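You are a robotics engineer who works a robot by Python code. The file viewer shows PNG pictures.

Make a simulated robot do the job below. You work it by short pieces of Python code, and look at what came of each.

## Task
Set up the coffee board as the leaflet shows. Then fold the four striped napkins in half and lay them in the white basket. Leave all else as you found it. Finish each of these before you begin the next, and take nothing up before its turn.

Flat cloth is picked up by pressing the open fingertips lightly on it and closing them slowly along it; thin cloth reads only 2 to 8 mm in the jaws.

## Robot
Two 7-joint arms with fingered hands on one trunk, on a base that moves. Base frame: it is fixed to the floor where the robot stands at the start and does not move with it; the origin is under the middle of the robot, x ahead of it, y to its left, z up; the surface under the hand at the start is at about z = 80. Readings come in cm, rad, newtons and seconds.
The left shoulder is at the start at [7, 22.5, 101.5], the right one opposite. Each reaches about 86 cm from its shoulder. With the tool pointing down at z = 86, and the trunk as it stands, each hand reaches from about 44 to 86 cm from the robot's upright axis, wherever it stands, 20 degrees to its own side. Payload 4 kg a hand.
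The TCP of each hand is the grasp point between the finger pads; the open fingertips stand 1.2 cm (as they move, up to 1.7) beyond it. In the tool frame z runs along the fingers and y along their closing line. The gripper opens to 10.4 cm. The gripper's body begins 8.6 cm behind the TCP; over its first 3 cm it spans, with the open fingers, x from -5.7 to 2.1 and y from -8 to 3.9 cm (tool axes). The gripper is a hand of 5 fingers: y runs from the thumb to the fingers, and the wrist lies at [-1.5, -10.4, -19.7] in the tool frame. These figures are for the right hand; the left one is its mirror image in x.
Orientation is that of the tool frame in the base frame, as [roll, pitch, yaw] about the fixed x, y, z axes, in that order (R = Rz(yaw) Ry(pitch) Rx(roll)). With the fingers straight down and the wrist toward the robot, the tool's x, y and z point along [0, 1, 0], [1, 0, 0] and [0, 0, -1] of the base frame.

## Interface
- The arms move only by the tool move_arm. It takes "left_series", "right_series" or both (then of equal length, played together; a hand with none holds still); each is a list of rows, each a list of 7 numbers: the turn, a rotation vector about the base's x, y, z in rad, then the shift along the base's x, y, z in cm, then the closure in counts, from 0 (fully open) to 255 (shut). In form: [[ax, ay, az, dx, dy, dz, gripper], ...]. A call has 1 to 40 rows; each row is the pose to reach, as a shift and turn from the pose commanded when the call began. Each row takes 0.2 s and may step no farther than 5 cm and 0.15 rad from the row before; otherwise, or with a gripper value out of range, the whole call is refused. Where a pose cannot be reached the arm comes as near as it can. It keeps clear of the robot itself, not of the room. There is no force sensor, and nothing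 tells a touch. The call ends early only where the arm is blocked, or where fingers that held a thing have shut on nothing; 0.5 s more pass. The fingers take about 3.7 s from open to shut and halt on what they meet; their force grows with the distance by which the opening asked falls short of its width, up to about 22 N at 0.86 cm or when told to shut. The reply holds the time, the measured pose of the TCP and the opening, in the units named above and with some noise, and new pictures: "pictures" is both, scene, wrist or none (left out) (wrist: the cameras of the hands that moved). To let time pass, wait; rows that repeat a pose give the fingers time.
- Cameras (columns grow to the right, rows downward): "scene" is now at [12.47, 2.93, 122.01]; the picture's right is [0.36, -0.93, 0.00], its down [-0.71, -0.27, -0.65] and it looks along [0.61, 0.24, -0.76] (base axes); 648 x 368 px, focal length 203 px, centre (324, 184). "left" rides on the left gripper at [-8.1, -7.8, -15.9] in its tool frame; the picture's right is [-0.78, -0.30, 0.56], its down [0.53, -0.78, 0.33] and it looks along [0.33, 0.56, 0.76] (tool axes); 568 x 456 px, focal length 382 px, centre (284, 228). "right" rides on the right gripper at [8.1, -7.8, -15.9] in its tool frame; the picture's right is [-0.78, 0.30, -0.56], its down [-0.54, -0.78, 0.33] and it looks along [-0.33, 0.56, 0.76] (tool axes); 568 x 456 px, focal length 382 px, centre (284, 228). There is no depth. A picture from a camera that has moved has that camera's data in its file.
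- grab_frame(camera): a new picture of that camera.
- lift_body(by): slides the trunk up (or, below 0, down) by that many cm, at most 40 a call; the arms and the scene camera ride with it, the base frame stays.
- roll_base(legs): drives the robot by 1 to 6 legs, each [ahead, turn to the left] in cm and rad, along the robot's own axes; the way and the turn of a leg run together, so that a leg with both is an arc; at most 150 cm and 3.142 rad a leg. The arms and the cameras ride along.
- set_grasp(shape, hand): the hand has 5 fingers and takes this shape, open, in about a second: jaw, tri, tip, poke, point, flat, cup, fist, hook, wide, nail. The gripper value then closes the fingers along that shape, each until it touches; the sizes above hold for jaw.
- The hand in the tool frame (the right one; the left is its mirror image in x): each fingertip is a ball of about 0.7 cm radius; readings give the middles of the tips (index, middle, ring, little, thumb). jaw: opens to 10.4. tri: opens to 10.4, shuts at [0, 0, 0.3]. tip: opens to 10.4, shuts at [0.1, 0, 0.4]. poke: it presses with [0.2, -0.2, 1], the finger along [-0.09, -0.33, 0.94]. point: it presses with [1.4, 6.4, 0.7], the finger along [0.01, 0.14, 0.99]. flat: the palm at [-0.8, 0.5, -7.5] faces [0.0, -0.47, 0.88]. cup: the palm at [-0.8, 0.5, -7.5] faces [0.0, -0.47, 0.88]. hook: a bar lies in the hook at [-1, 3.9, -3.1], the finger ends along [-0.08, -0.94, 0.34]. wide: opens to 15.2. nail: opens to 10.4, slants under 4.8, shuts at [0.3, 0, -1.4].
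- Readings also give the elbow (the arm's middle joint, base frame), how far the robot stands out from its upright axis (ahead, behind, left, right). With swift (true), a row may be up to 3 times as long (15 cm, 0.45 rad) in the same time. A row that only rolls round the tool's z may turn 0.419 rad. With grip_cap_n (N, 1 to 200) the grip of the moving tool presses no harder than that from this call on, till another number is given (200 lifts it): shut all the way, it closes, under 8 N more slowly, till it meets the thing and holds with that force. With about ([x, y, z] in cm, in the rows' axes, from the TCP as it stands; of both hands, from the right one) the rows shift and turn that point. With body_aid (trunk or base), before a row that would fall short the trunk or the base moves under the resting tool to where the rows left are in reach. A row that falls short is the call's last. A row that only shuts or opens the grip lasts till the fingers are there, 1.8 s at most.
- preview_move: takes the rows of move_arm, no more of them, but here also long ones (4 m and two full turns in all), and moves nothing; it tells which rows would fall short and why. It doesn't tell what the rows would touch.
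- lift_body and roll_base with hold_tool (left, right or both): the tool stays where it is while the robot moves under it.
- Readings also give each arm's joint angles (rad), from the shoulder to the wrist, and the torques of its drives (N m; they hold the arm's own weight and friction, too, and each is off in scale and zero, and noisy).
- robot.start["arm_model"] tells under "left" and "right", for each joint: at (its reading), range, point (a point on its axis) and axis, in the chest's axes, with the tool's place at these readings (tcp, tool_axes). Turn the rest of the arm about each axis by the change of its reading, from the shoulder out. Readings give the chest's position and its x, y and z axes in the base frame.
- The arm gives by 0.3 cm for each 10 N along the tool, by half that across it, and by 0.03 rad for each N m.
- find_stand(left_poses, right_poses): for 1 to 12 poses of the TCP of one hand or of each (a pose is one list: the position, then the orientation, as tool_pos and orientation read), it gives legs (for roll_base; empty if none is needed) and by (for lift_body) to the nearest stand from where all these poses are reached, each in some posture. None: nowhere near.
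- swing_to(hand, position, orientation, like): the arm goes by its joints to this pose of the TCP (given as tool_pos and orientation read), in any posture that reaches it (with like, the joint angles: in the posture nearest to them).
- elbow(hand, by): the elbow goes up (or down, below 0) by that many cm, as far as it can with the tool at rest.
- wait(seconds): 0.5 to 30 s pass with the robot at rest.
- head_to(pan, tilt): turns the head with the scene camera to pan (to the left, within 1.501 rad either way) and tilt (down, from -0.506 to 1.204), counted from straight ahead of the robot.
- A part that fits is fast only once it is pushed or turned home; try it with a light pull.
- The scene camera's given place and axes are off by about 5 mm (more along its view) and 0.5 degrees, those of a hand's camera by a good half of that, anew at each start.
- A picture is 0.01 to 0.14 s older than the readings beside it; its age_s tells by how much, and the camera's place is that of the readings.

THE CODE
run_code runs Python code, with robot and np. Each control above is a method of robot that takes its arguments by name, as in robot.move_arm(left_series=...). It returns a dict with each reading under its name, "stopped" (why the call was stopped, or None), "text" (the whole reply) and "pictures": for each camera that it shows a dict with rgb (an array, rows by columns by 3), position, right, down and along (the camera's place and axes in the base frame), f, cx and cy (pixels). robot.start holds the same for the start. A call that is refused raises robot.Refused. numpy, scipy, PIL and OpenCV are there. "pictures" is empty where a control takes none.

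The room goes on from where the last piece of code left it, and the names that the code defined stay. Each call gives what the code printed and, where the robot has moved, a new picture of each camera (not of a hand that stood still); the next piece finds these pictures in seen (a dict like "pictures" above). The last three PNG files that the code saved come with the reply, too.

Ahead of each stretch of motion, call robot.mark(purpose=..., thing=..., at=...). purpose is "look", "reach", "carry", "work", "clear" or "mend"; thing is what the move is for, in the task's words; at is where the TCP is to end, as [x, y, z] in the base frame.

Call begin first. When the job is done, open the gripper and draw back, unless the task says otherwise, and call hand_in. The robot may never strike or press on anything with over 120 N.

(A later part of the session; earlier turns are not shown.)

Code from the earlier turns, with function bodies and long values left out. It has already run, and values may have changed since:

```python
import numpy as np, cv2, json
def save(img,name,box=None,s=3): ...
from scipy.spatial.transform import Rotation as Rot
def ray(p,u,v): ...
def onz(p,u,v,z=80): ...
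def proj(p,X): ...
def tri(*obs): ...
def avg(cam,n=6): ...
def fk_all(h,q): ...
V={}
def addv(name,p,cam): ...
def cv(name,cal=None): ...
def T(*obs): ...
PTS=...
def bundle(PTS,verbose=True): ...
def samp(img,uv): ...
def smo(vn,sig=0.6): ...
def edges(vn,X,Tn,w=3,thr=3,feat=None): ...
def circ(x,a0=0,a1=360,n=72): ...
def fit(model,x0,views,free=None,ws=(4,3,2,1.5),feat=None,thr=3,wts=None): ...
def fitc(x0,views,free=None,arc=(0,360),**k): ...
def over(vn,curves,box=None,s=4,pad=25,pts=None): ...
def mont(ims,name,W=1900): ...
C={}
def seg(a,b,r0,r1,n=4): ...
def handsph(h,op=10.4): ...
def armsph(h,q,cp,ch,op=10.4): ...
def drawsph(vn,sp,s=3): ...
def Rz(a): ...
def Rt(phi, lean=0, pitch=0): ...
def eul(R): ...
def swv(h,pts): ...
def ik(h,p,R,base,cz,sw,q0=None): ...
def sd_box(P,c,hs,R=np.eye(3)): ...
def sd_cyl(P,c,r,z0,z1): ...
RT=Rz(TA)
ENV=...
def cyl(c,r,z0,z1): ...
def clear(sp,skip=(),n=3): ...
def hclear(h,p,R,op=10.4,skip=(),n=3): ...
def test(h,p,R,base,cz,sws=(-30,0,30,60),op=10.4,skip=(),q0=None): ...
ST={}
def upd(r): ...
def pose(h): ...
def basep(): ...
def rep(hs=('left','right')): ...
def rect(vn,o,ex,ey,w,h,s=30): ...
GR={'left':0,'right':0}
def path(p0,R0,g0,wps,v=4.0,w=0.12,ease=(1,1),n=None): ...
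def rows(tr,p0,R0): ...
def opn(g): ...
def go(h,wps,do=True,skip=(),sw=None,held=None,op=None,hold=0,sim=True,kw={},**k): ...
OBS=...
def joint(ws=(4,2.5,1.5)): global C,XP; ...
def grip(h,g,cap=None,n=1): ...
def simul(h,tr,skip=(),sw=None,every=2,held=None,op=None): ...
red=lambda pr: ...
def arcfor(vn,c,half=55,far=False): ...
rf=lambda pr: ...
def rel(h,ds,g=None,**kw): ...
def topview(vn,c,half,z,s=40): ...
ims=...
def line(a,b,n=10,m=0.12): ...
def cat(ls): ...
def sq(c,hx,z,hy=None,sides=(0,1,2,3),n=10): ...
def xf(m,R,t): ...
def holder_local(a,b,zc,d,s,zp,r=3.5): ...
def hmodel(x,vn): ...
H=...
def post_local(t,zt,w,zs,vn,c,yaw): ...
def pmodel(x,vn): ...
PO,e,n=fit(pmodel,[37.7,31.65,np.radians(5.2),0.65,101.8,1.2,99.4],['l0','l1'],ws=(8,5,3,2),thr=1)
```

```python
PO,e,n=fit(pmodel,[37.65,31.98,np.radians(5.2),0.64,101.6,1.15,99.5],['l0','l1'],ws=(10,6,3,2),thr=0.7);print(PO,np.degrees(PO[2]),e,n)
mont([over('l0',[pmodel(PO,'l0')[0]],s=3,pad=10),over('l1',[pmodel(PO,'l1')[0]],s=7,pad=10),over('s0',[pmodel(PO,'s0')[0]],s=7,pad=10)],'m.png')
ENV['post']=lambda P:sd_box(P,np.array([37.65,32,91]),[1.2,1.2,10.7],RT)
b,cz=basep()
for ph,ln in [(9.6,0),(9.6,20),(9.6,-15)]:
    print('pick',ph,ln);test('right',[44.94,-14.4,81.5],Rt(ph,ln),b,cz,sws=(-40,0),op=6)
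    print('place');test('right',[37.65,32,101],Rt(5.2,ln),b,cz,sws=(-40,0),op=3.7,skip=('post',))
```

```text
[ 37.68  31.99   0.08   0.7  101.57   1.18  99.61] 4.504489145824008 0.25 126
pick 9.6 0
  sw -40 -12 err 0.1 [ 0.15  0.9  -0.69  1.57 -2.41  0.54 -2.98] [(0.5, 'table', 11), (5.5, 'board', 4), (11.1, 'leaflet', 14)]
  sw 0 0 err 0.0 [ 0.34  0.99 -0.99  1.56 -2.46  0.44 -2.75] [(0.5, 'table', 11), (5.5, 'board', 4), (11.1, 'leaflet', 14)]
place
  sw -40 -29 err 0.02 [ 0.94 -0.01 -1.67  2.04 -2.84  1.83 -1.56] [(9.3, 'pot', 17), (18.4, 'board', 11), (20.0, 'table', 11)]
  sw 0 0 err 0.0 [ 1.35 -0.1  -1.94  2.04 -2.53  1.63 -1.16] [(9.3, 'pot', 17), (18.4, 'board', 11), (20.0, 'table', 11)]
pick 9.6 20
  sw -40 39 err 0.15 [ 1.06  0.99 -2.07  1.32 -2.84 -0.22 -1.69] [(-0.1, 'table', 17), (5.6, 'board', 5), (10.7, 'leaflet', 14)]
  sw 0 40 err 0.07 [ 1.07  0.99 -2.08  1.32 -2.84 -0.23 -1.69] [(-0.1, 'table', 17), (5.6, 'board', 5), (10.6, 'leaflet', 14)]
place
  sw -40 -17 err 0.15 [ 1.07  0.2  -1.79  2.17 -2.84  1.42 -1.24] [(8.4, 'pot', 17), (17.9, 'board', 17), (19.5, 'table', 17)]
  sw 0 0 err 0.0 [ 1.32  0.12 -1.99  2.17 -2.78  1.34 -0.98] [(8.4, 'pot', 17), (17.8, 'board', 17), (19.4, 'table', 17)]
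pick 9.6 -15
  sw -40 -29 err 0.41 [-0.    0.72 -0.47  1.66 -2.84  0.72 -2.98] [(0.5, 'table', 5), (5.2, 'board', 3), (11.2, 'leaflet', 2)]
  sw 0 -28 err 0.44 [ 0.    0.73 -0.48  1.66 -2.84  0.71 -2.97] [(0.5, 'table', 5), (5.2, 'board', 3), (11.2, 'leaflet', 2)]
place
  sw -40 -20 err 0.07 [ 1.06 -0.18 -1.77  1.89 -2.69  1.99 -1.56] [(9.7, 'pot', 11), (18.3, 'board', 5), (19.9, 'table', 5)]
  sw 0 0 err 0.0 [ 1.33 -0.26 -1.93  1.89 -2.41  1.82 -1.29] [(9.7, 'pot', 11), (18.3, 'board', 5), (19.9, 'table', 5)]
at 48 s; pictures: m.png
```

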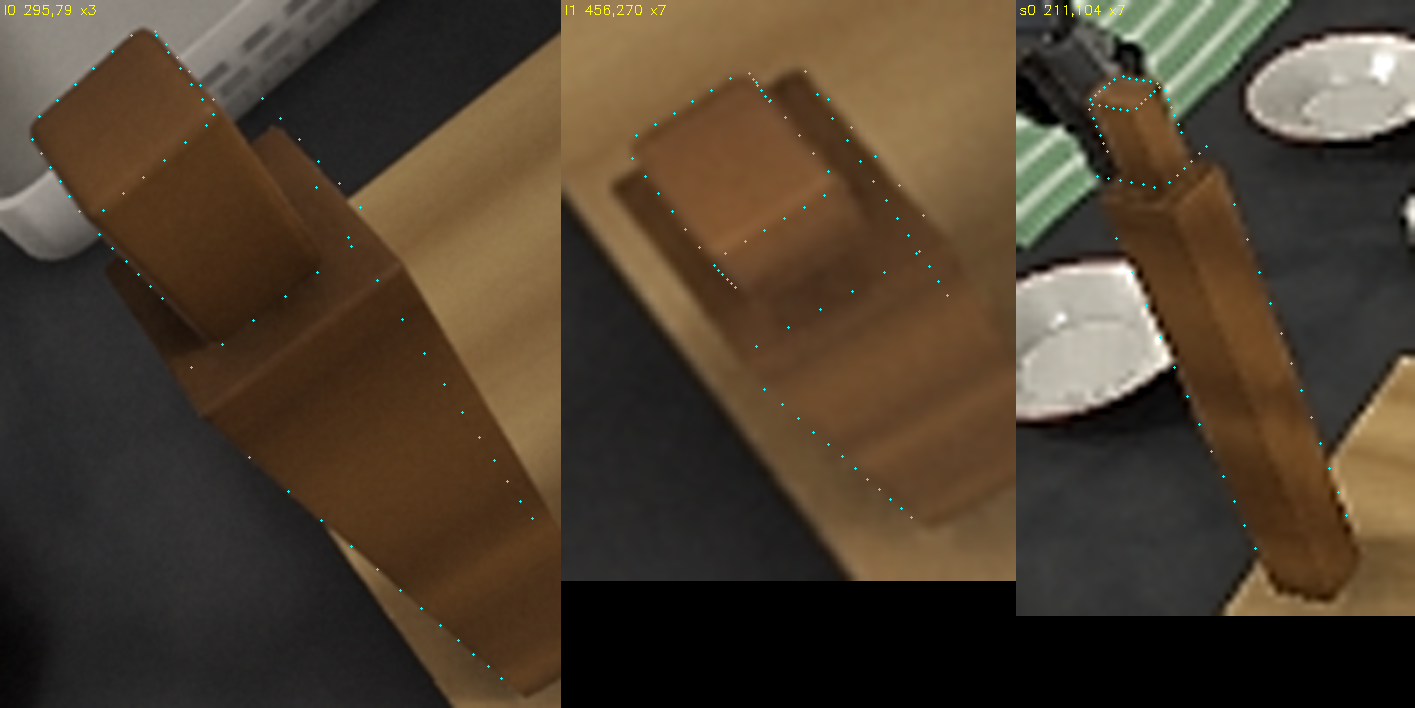

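```python
PO,e,n=fit(pmodel,[37.68,31.99,np.radians(5.2),0.67,101.57,1.2,98.9],['l0','l1'],ws=(6,3,2),thr=0.7);print(PO,np.degrees(PO[2]),e,n)
def go2(wl,wr,do=True,skip=(),heldl=None,heldr=None,opl=None,opr=None,sim=True,kw={},delay=(0,0),**k):
    W={'left':wl,'right':wr};P={h:pose(h) for h in W};tr={h:path(*P[h],GR[h],W[h],**k) for h in W}
    dl=dict(zip(W,delay));n=max(len(tr[h])+dl[h] for h in W)
    tr={h:[(P[h][0],P[h][1],GR[h])]*dl[h]+path(*P[h],GR[h],W[h],n=n-dl[h],**k) for h in W}
    if sim:
        simul('left',tr['left'],skip,held=heldl,op=opl);simul('right',tr['right'],skip,held=heldr,op=opr)
    rw={h+'_series':rows(tr[h],*P[h]) for h in W}
    if not do:
        print([l for l in robot.preview_move(**rw)['text'].split('\n') if 'fingertips' not in l]);return
    r=upd(robot.move_arm(**rw,**kw))
    if r['stopped']: print('STOPPED',r['stopped'])
    for h in W:
        GR[h]=tr[h][-1][2];p,R=pose(h);print('off',h,p-tr[h][-1][0],np.degrees(Rot.from_matrix(R@tr[h][-1][1].T).as_rotvec()))
    rep();return r
p,R=pose('left')
wl=[(p+[0,-0.2,5.5],R,0),([46,19,103],Rt(-28,20),0),([58,34,109],Rt(-10,8),0),([62,56,107],Rt(0,0),0)]
Rh=Rt(9.6);hp=np.r_[H[:2],81.55]+Rz(H[2])@[0,-0.35,0]
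wr=[([50,-8,118],Rt(0),30),(hp+[0,0,8],Rh,95)]
go2(wl,wr,do=False,v=4.3)
```

```text
[ 37.7   31.99   0.08   0.7  101.55   1.19  98.92] 4.477396581511021 0.25 132
sim left rows 17 ikerr 0.0 q [ 0.29  0.33  0.35  1.98  0.31 -1.71 -0.04] sw -78 [(1.0, 'pot', 28, 0), (5.4, 'post', 30, 0), (7.5, 'board', 5, 0), (12.5, 'cup1', 61, 2)]
sim right rows 17 ikerr 0.0 q [ 0.42  1.16 -1.    1.79 -2.39  0.56 -2.69] sw 3 [(8.5, 'table', 11, 16), (9.5, 'board', 5, 16), (14.7, 'leaflet', 11, 16), (35.3, 'basket', 5, 8)]
['every row is in reach']
at 48 s; pictures: scene
```

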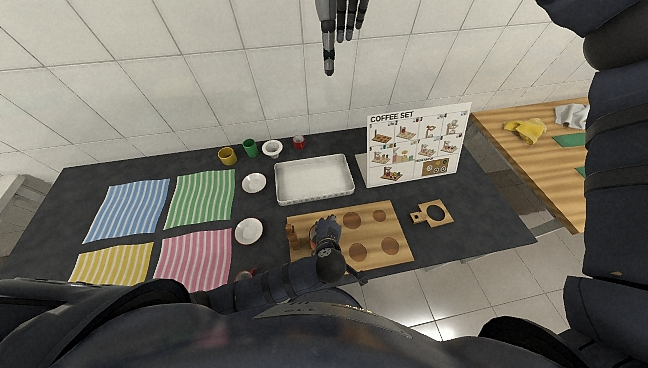

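```python
robot.mark(purpose='reach',thing='wooden holder',at=hp.tolist())
upd(robot.set_grasp(shape='tri',hand='right'))
p,R=pose('left');wl[0]=(p+[0,-0.2,5.5],R,0)
go2(wl,wr,v=4.3,sim=False)
addv('r4',avg('right',6),'right');addv('l12',avg('left',6),'left');addv('s5',avg('scene',6),'scene')
print(ST['right_fingertips'])
mont([over('r4',[hmodel(H,0)[0]],box=[0,0,568,456],s=3)],'m.png')
```

```text
off left [0.02 0.05 0.02] [-0.11 -0.09  0.01]
off right [-0.06  0.   -0.07] [-0.03  0.2  -0.08]
t 52.9 stopped None base [ 4.55 25.76 -0.19] cz 135.21
left [ 62.02  56.05 107.02] phi 0.0 z [ 0. -0. -1.] w 9.89 q [ 0.23  0.51  0.24  1.98  0.45 -1.64  0.15] elb [27.1, 61.2, 107.9] sw -65
   tq [9.35, 7.65, 2.96, 4.93, -0.25, 0.83, 0.1] [(19.1, 'cup1', 61), (22.5, 'table', 61), (23.5, 'green', 5)]
right [ 44.94 -14.74  89.48] phi 9.5 z [-0. -0. -1.] w 6.62 q [ 1.01  1.21 -1.74  1.79 -2.57  0.41 -2.28] elb [12.7, -29.4, 127.7] sw 20
   tq [7.45, 4.9, 8.75, 0.91, -0.14, -0.46, 0.17] [(8.5, 'table', 11), (9.6, 'board', 5), (14.7, 'leaflet', 11)]
[[0.88, 3.94, 0.36], [-0.82, 4.05, 0.3], [-2.52, -0.67, -5.45], [-3.47, -0.73, -6.2], [-0.04, -4.01, 0.33]]
at 53 s; pictures: scene, right, left, m.png
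```

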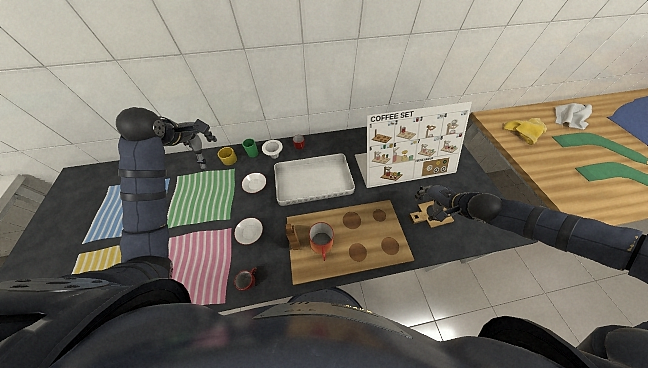

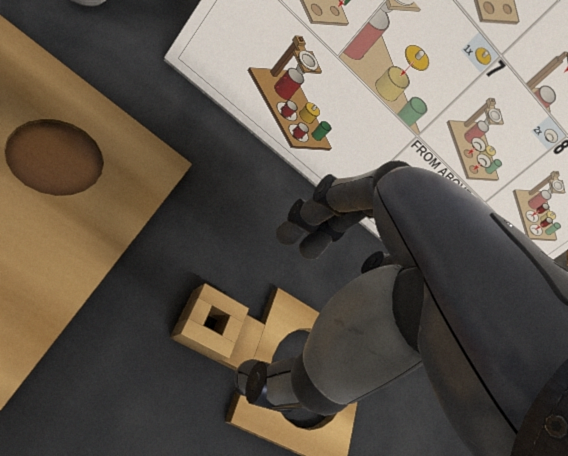

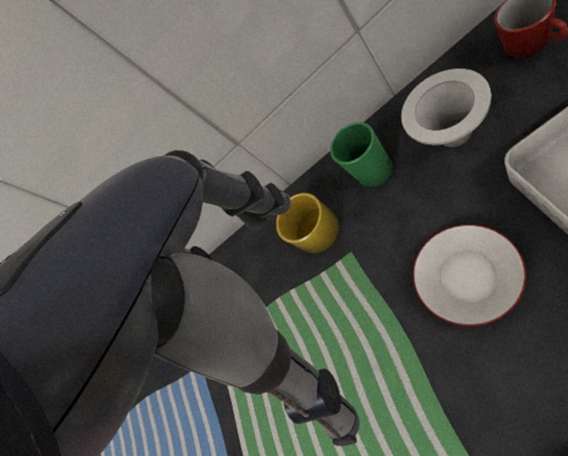

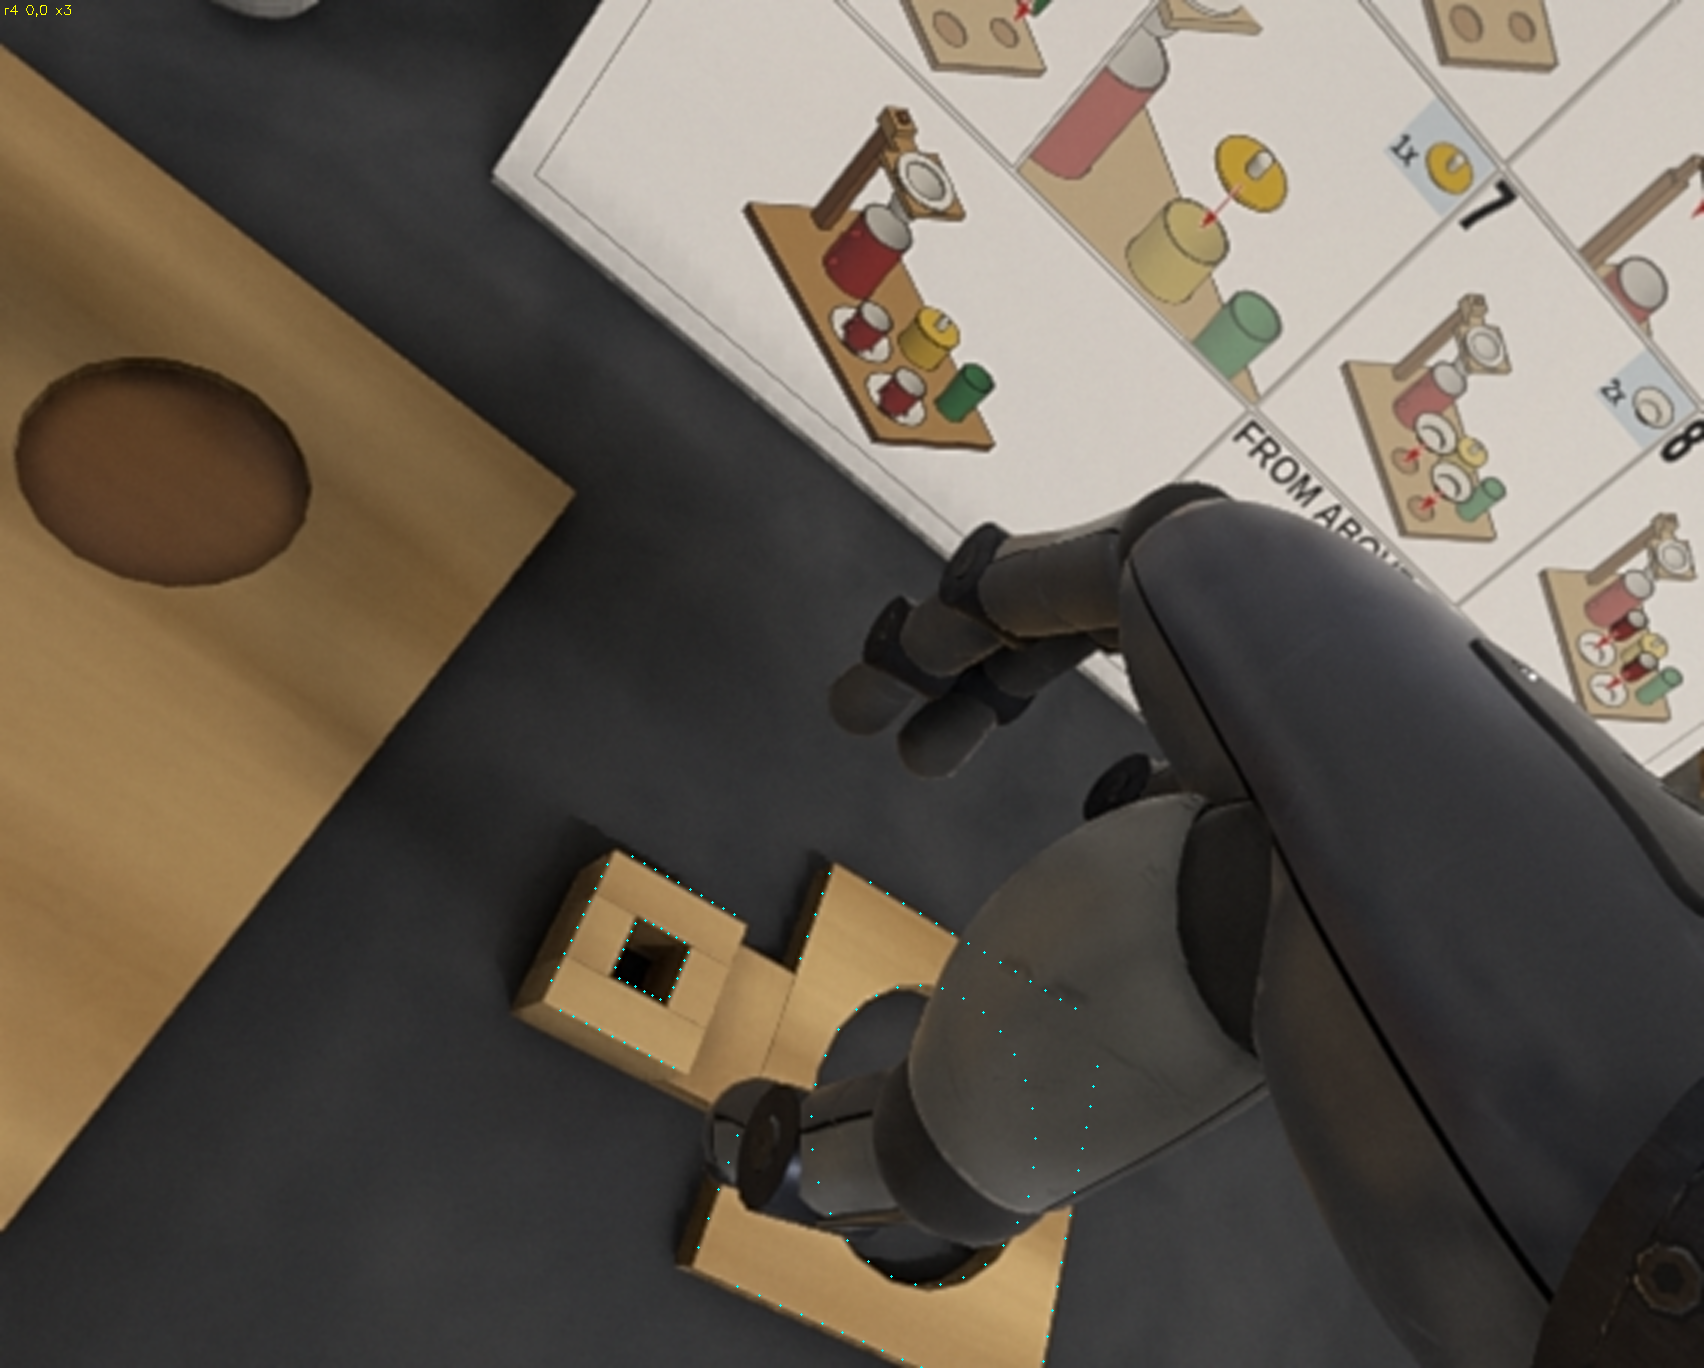

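```python
print(fit(hmodel,H,['r4'],free=[0,1,2],ws=(3,2,1.2)))
go('right',[(hp+[0,0,2],Rh,100),(hp,Rh,105)],v=2.5)
grip('right',255,cap=200)
addv('r5',avg('right',6),'right')
H5=fit(hmodel,H,['r5'],free=[0,1,2],ws=(5,3,2,1.2));print(H5)
mont([over('r5',[hmodel(H5[0],0)[0]],box=[150,150,480,456],s=5)],'m.png')
```

```text
(array([ 44.92, -14.42,   0.16,   1.84,   0.7 ,  82.06,   9.03,   5.05,  80.82,   3.54]), 0.13, 88)
sim right rows 5 ikerr 0.0 q [ 0.77  1.06 -1.61  1.56 -2.76  0.31 -2.18] sw 20 [(0.5, 'table', 11, 4), (5.9, 'board', 4, 4), (11.0, 'leaflet', 14, 4)]
off [ 0.05 -0.02  0.04] [ 0.03 -0.2  -0.08]
t 54.3 stopped None base [ 4.56 25.77 -0.19] cz 135.35
right [ 45.05 -14.76  81.59] phi 9.5 z [ 0.  0. -1.] w 6.28 q [ 0.69  1.06 -1.5   1.56 -2.7   0.32 -2.29] elb [13.3, -27.1, 121.6] sw 17
   tq [7.47, 7.13, 8.06, 1.05, -0.11, -0.44, 0.11] [(0.6, 'table', 11), (6.0, 'board', 4), (11.0, 'leaflet', 14)]
grip 255 w 2.69 [[0.89, 2.13, 0.4], [-0.82, 2.15, 0.38], [-2.52, -0.69, -6.01], [-3.59, -0.73, -6.6], [0.0, -2.33, 0.34]] [45.03, -14.79, 81.59] t 56.2 None
(array([ 45.07, -14.47,   0.16,   1.84,   0.7 ,  82.06,   9.03,   5.05,  80.82,   3.54]), 0.21, 52)
at 56 s; pictures: scene, right, m.png
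```

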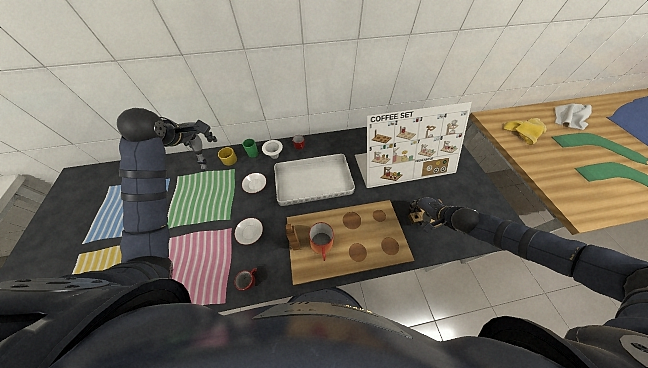

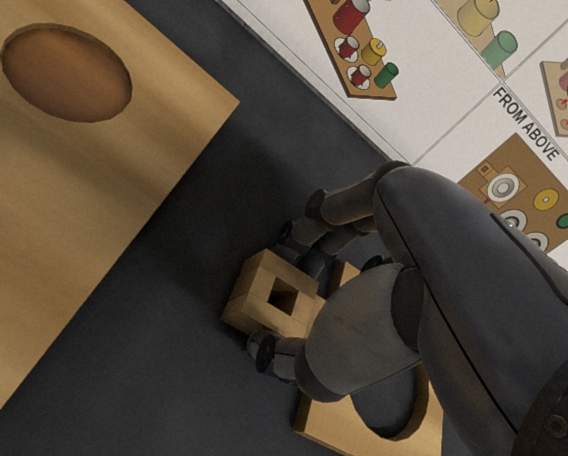

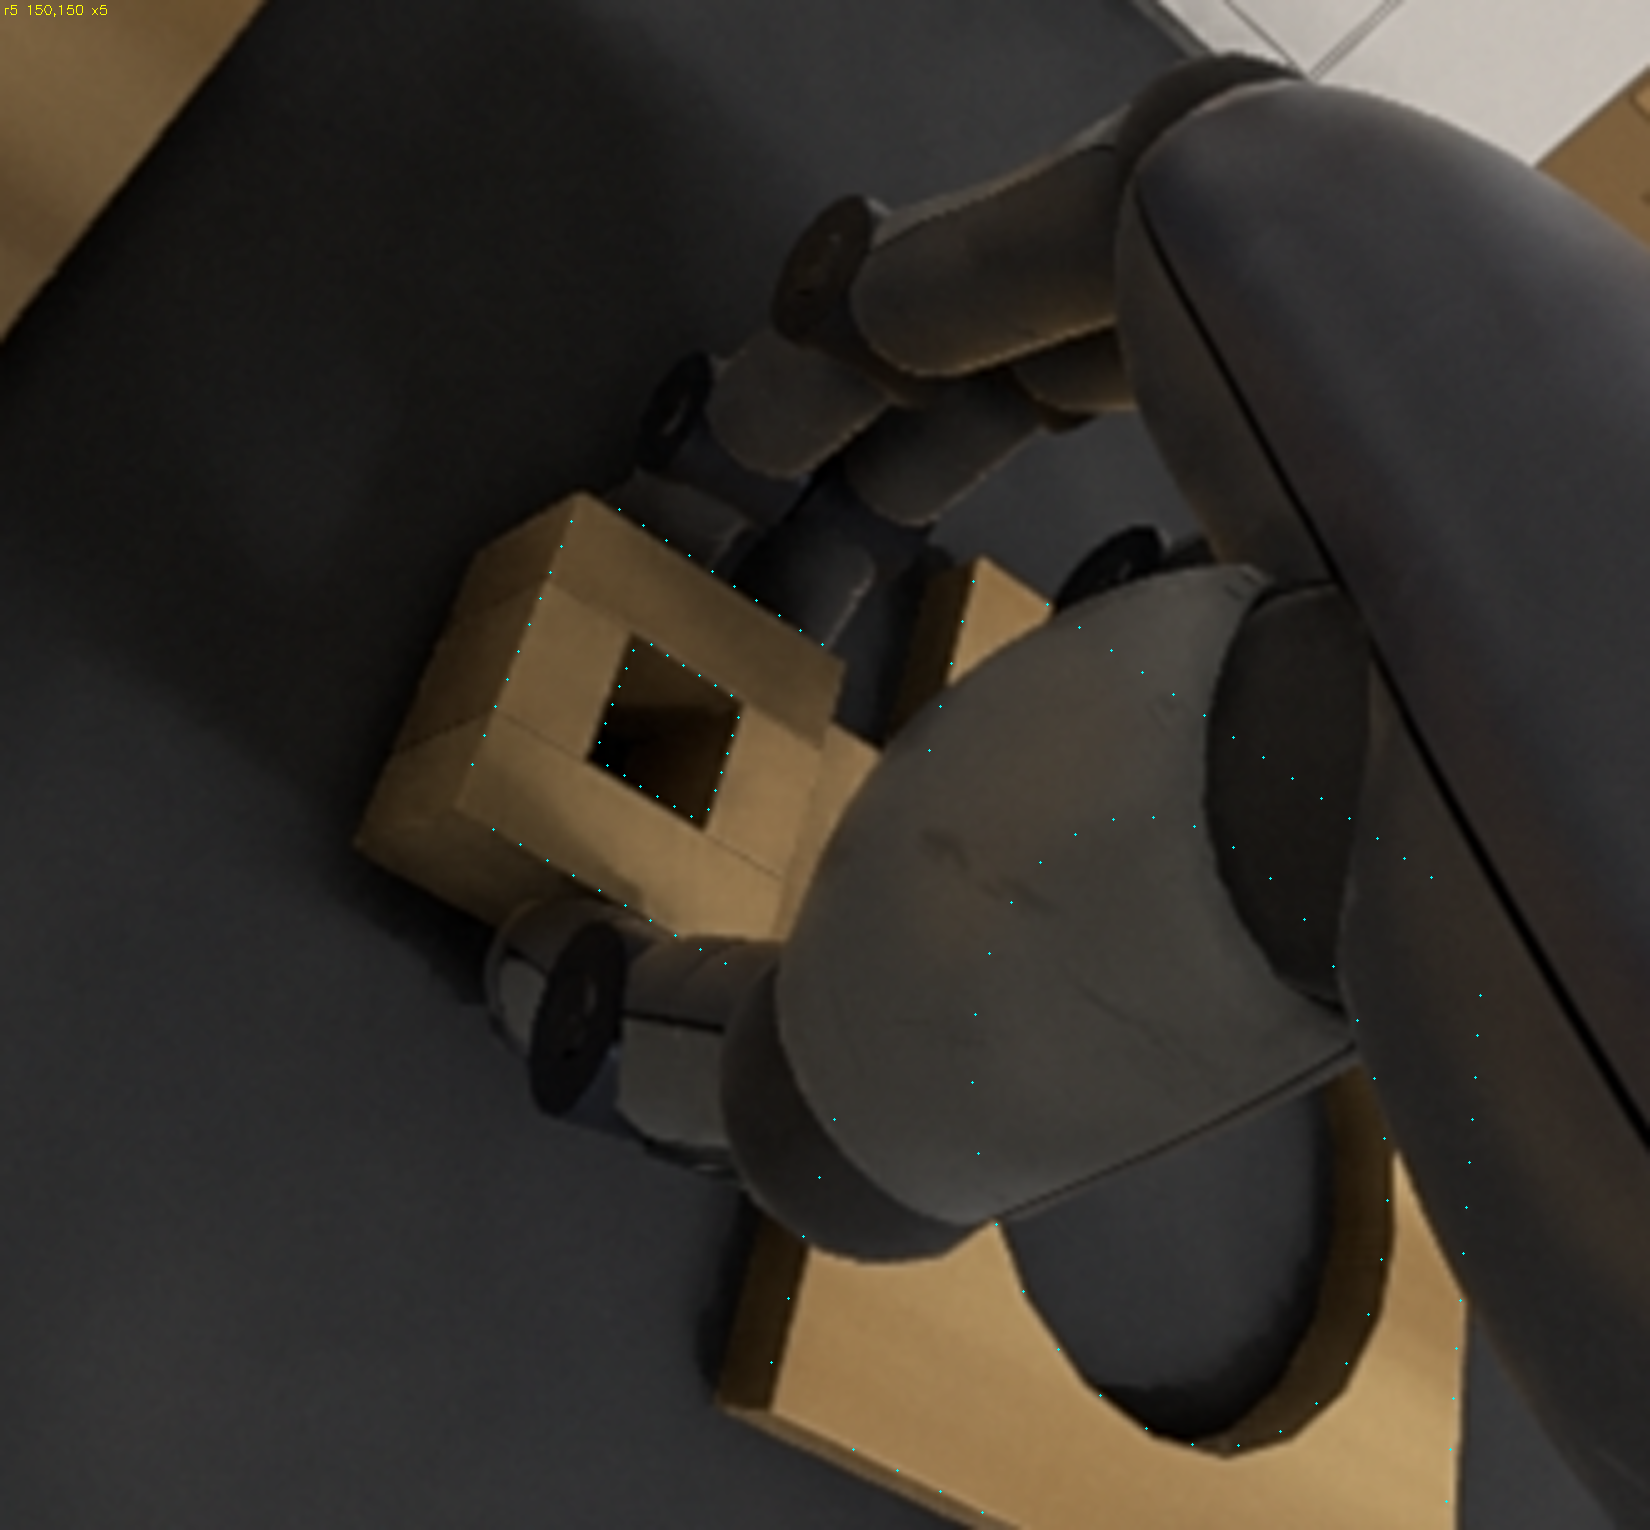

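```python
robot.mark(purpose='carry',thing='wooden holder',at=[37.7,31.65,100.5])
p,R=pose('right');h5=H5[0]
hT=R.T@(np.r_[h5[:2],80.03]-p);hR=R.T@Rz(h5[2])
heldH=np.array([list(hT+hR@[x,y,0.5])+[0.7] for x,y in [(0,0),(4.5,-4.5),(-4.5,-4.5),(4.5,-13.5),(-4.5,-13.5),(0,-13.5)]])
Ri=Rz(np.radians(5.2))@hR.T
pi_=np.r_[PO[:2],101.55+5]-Ri@hT;print(pi_,hT)
wp=[(p+[-0.2,0.5,5],R,None),([42,8,103],Ri,None),(pi_,Ri,None)]
go('right',wp,do=False,held=heldH,op=3.5,v=3.8)
```

```text
[ 37.64  31.67 108.11] [0.31 0.08 1.56]
sim right rows 18 ikerr 0.0 q [ 1.69 -0.15 -1.89  2.14 -2.24  1.53 -1.03] sw 16 [(1.4, 'table', 69, 0), (4.6, 'post', 69, 16), (6.2, 'board', 5, 0), (11.0, 'leaflet', 72, 0)]
every row is in reach
at 56 s; pictures: scene
```

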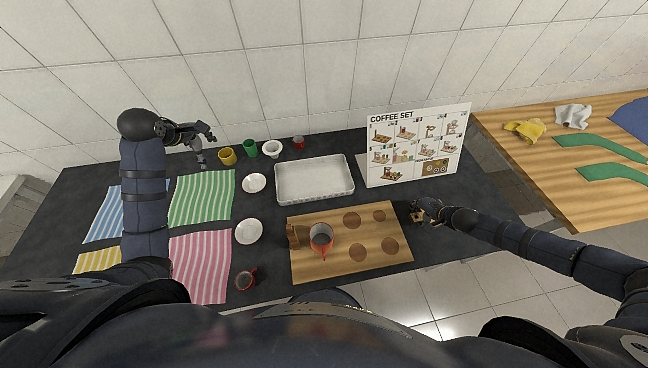

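```python
pv=robot.preview_move(right_series=rows(path(*pose('right'),255,wp,v=3.8),*pose('right')))
assert 'every row is in reach' in pv['text'],pv['text']
go('right',wp,held=heldH,op=3.5,v=3.8,sim=False)
addv('r6',avg('right',8),'right');addv('s6',avg('scene',6),'scene')
def hpose(x): return Rot.from_rotvec(x[3:6]).as_matrix(),x[:3]
HL=holder_local(H[3],H[4],H[5]-80.03,H[6],H[7],H[8]-80.03,H[9])
def h6(x,vn): return xf(HL,*hpose(x))
p,R=pose('right');x0=np.r_[p+R@hT,Rot.from_matrix(R@hR).as_rotvec()]
mont([over('r6',[h6(x0,0)[0],pmodel(PO,'r6')[0]],box=[100,150,480,456],s=5)],'m.png')
```

```text
off [ 0.   -0.01  0.06] [-0.13  0.1   0.26]
t 60.3 stopped None base [ 4.55 25.77 -0.19] cz 135.3
right [ 37.64  31.66 108.17] phi 6.1 z [ 0. -0. -1.] w 2.62 q [ 1.28 -0.06 -1.67  2.14 -2.5   1.84 -1.36] elb [38.7, 0.3, 125.6] sw -12
   tq [9.47, -1.64, 8.21, 0.35, -0.64, 0.03, 0.16] [(5.5, 'post', 11), (16.2, 'pot', 11), (25.6, 'board', 11)]
at 60 s; pictures: scene, right, m.png
```

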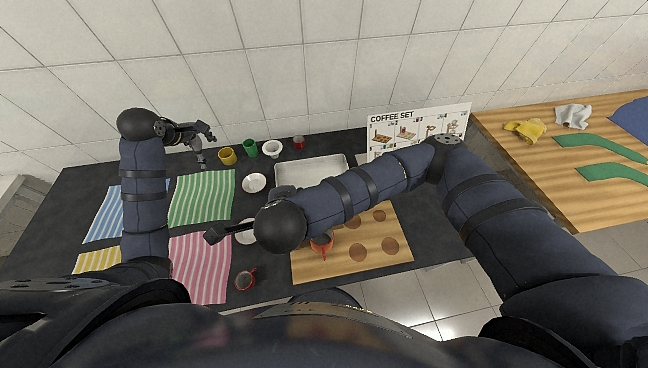

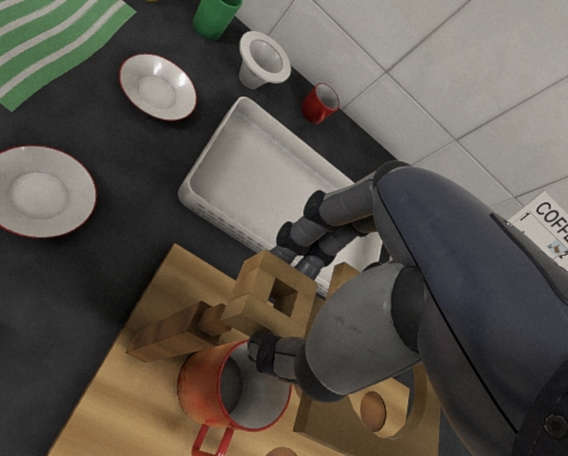

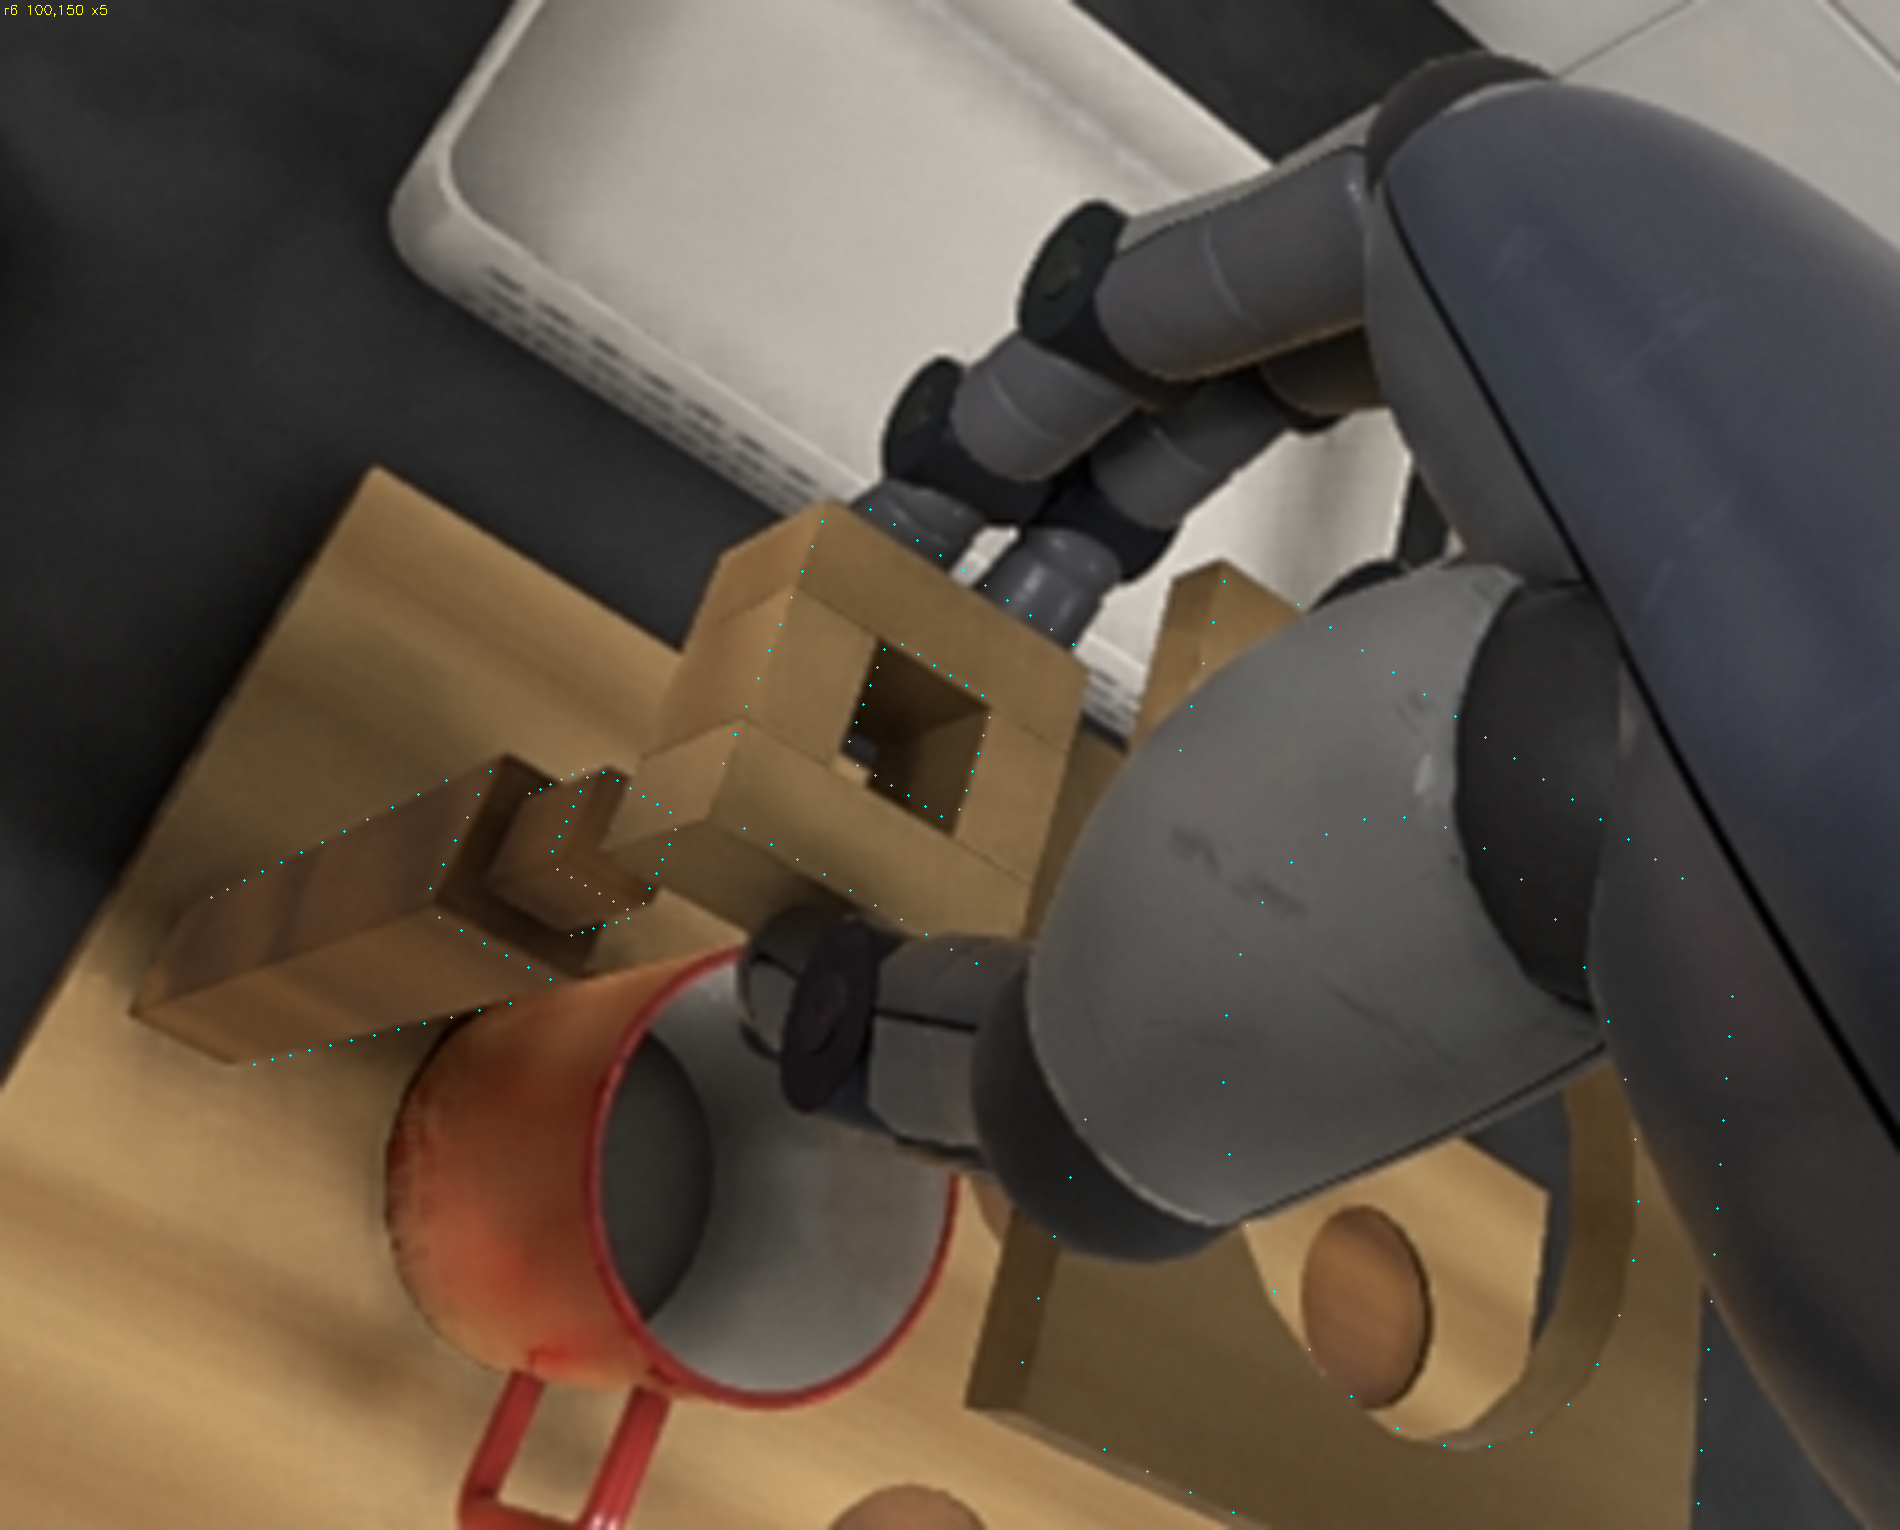

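```python
OBS['rG']+=['r4','r5'];OBS['sau1']+=['r6'];OBS['sau2']+=['r6','l12'];OBS['green']+=['l12'];OBS['drip']+=['l12','r6'];OBS['yellow']=['l0','l12']
C['yellow']=fitc([82.9,63.2,84.6,3.05],['l0','l12'],ws=(6,4,2))[0]
C['potB']=np.array([38.5,23,91.3,3.69]);OBS['potB']=['r6','s5'];OBS.pop('pot')
PTS['FR']+=[('r4',575,492)];PTS['lBL']+=[('r4',493,178)];PTS['FL']+=[('r6',(100+375/5)*3,(150+464/5)*3)]
joint()
H,e,n=fit(hmodel,H,['l2','s0','sA','s2','s3','s1','r4'],ws=(2,1.2),wts={'l2':2,'r4':3});print(H,np.degrees(H[2]),e,n)
PO,e,n=fit(pmodel,PO,['l0','l1'],ws=(3,2),thr=0.7);print(PO,np.degrees(PO[2]),e,n)
```

```text
scene [ 0.01 -0.05 -0.19] [-0.03  0.21  0.17]
left [-0.21  0.2   0.13] [-0.06 -0.2  -0.13]
right [-0.22 -0.16 -0.4 ] [ 0.1  -0.31  0.08]
rP [38.47 22.96 81.76  4.18] []
rY [45.84 10.59 81.76  3.57] [('r0', [0.0, -0.01]), ('r1', [0.01, 0.0]), ('l2', [-0.01, 0.01]), ('l8', [-0.01, 0.0])]
rG [46.85 -0.35 81.76  2.58] [('r0', [0.01, 0.01]), ('r1', [0.01, -0.0]), ('l2', [0.0, 0.01]), ('r4', [-0.05, -0.04]), ('r5', [0.01, 0.02])]
rS1 [33.79 10.47 81.77  3.18] [('l8', [0.01, -0.04])]
rS2 [34.9  -1.47 81.76  3.19] []
sau1 [45.4  49.62 81.68  5.13] [('l1', [0.01, 0.0]), ('r6', [-0.01, -0.0])]
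sau2 [66.94 49.63 81.71  5.12] [('l1', [-0.03, -0.02]), ('r6', [0.02, -0.01]), ('l12', [-0.0, 0.0])]
cup2 [87.82 29.73 85.08  2.61] [('r1', [-0.01, 0.01]), ('l1', [0.01, 0.01]), ('r3', [0.02, -0.01])]
green [84.89 52.11 87.61  2.49] [('l0', [-0.01, 0.02]), ('l1', [0.05, -0.03]), ('l12', [-0.01, -0.0])]
ring [ 46.4  -23.27  80.89   3.54] [('l2', [0.0, 0.01])]
lid [91.32 -8.33 81.04  3.69] [('l3', [-0.01, -0.0]), ('l6', [0.04, 0.03]), ('r3', [-0.07, -0.01]), ('l7', [0.02, -0.05])]
drip [82.89 41.79 85.75  4.72] [('l1', [0.03, -0.01]), ('r3', [-0.0, 0.04]), ('l12', [0.02, 0.01]), ('r6', [0.01, -0.04])]
yellow [82.37 63.03 84.98  3.21] [('l0', [-0.17, 0.11]), ('l12', [-0.0, -0.06])]
potB [38.47 22.81 91.45  3.8 ] [('r6', [-0.01, -0.0])]
{'FL': [49.51, 35.53, 81.61], 'FR': [53.2, -6.3, 81.68], 'NL': [25.39, 32.83, 82.3], 'NR': [29.51, -8.55, 81.32], 'lTL': [75.43, 3.01, 106.43], 'lBL': [60.64, 1.35, 80.16], 'lBR': [64.84, -40.4, 80.52], 'lback': [79.63, 3.44, 80.29]}
[ 44.9  -14.42   0.17   1.85   0.69  82.05   9.01   5.05  80.84   3.55] 9.631297485271457 0.13 867
[ 37.7   31.98   0.08   0.7  101.62   1.18  99.  ] 4.521063055785772 0.26 127
at 60 s; pictures: none, as the robot has not moved
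```

```python
a,b_,zc,d,s,zp,rr=H[3],H[4],H[5]-80.03,H[6],H[7],H[8]-80.03,H[9]
HL=cat(sq((0,0),a,zc,sides=(0,1))+[line((-a,a,zc),(-a,0.3,zc),6)]+sq((0,0),b_,zc,n=6)+[line((a,a,0),(-a,a,0),10),line((-a,a,0),(-a,0.6,0),5),line((a,a,0),(a,a,zc),6),line((-a,a,0),(-a,a,zc),6),
 line((-s,-d+s,zp),(-3.6,-d+s,zp),5),line((-s,-d+s,0),(-3.6,-d+s,0),5),line((-s,-d+s,0),(-s,-d-1,0),12),line((s,-d+s,zp),(3.8,-d+s,zp),4),line((s,-d+s,0),(3.8,-d+s,0),4),line((s,-d+s,zp),(s,-d+s-1,zp),4),line((-3,-d-s,zp),(-1.5,-d-s,zp),5),circ([0,-d,zp,rr],170,255,14)])
def h6fit(vn,x0,free=(0,1,2,3,4,5)): return fit(h6,x0,[vn],free=list(free),ws=(4,2.5,1.5),thr=0.7)
x5=h6fit('r5',np.r_[h5[:2],80.03,0,0,h5[2]]);print('r5',x5,np.degrees(x5[0][3:]))
x5b=h6fit('r5',np.r_[h5[:2],80.03,0,0,h5[2]],(0,1,5));print('r5 flat',x5b,np.degrees(x5b[0][3:]))
x6=h6fit('r6',x0);print('r6',x6,np.degrees(x6[0][3:]),x0)
x6b=h6fit('r6',x0,(0,1,3,4,5));print('r6 fixz',x6b,np.degrees(x6b[0][3:]))
def pm2(x,vn):
    t,zt,w,zs=x[3:7]
    ls=[line((w,w,zs),(w,w,82),14),line((-w,-w,zs-1.5),(-w,-w,82),14),line((-w,w,zs),(-w,w,82),14),line((w,w,zs),(-w,w,zs),8),line((-w,w,zs),(-w,-w,zs),8),line((w,w,zs),(w,0.3,zs),4),
        line((t,t,zs+1),(t,t,zt),5),line((-t,-t,zs+0.3),(-t,-t,zt),6),line((-t,t,zs),(-t,t,zt),6),line((t,t,zs),(-t,t,zs),5),line((-t,-t,zs),(-t,t,zs),5)]
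    if vn=='r6': ls+=[line((t,t,zt),(-t,t,zt),6),line((-t,-t,zt),(-t,t,zt),6)]
    return xf(cat(ls),Rz(x[2]),np.array([x[0],x[1],0]))
for fr in ([0,1],[0,1,2,3,4,5,6]):
    P6=fit(pm2,PO,['r6'],free=fr,ws=(3,2,1.5),thr=0.7);print(P6,np.degrees(P6[0][2]))
mont([over('r6',[h6(x6[0],0)[0],pm2(P6[0],'r6')[0]],box=[110,230,450,456],s=5)],'m.png')
```

```text
r5 (array([ 44.92, -14.45,  80.07,  -0.  ,   0.01,   0.16]), 0.23, 96) [-0.14  0.32  9.37]
r5 flat (array([ 44.94, -14.45,  80.03,   0.  ,   0.  ,   0.16]), 0.26, 91) [0.   0.   9.37]
r6 (array([ 37.51,  32.02, 106.64,   0.02,   0.03,   0.12]), 0.22, 91) [0.9  1.45 6.67] [ 37.69  31.98 106.61  -0.     0.     0.1 ]
r6 fixz (array([ 37.52,  32.01, 106.61,   0.01,   0.03,   0.12]), 0.26, 90) [0.83 1.48 6.64]
(array([ 37.77,  31.91,   0.08,   0.7 , 101.62,   1.18,  99.  ]), 0.32, 91) 4.521063055785772
(array([ 38.21,  31.55,   0.11,   0.69, 100.34,   1.23,  97.69]), 0.11, 99) 6.147640746063334
at 60 s; pictures: m.png
```

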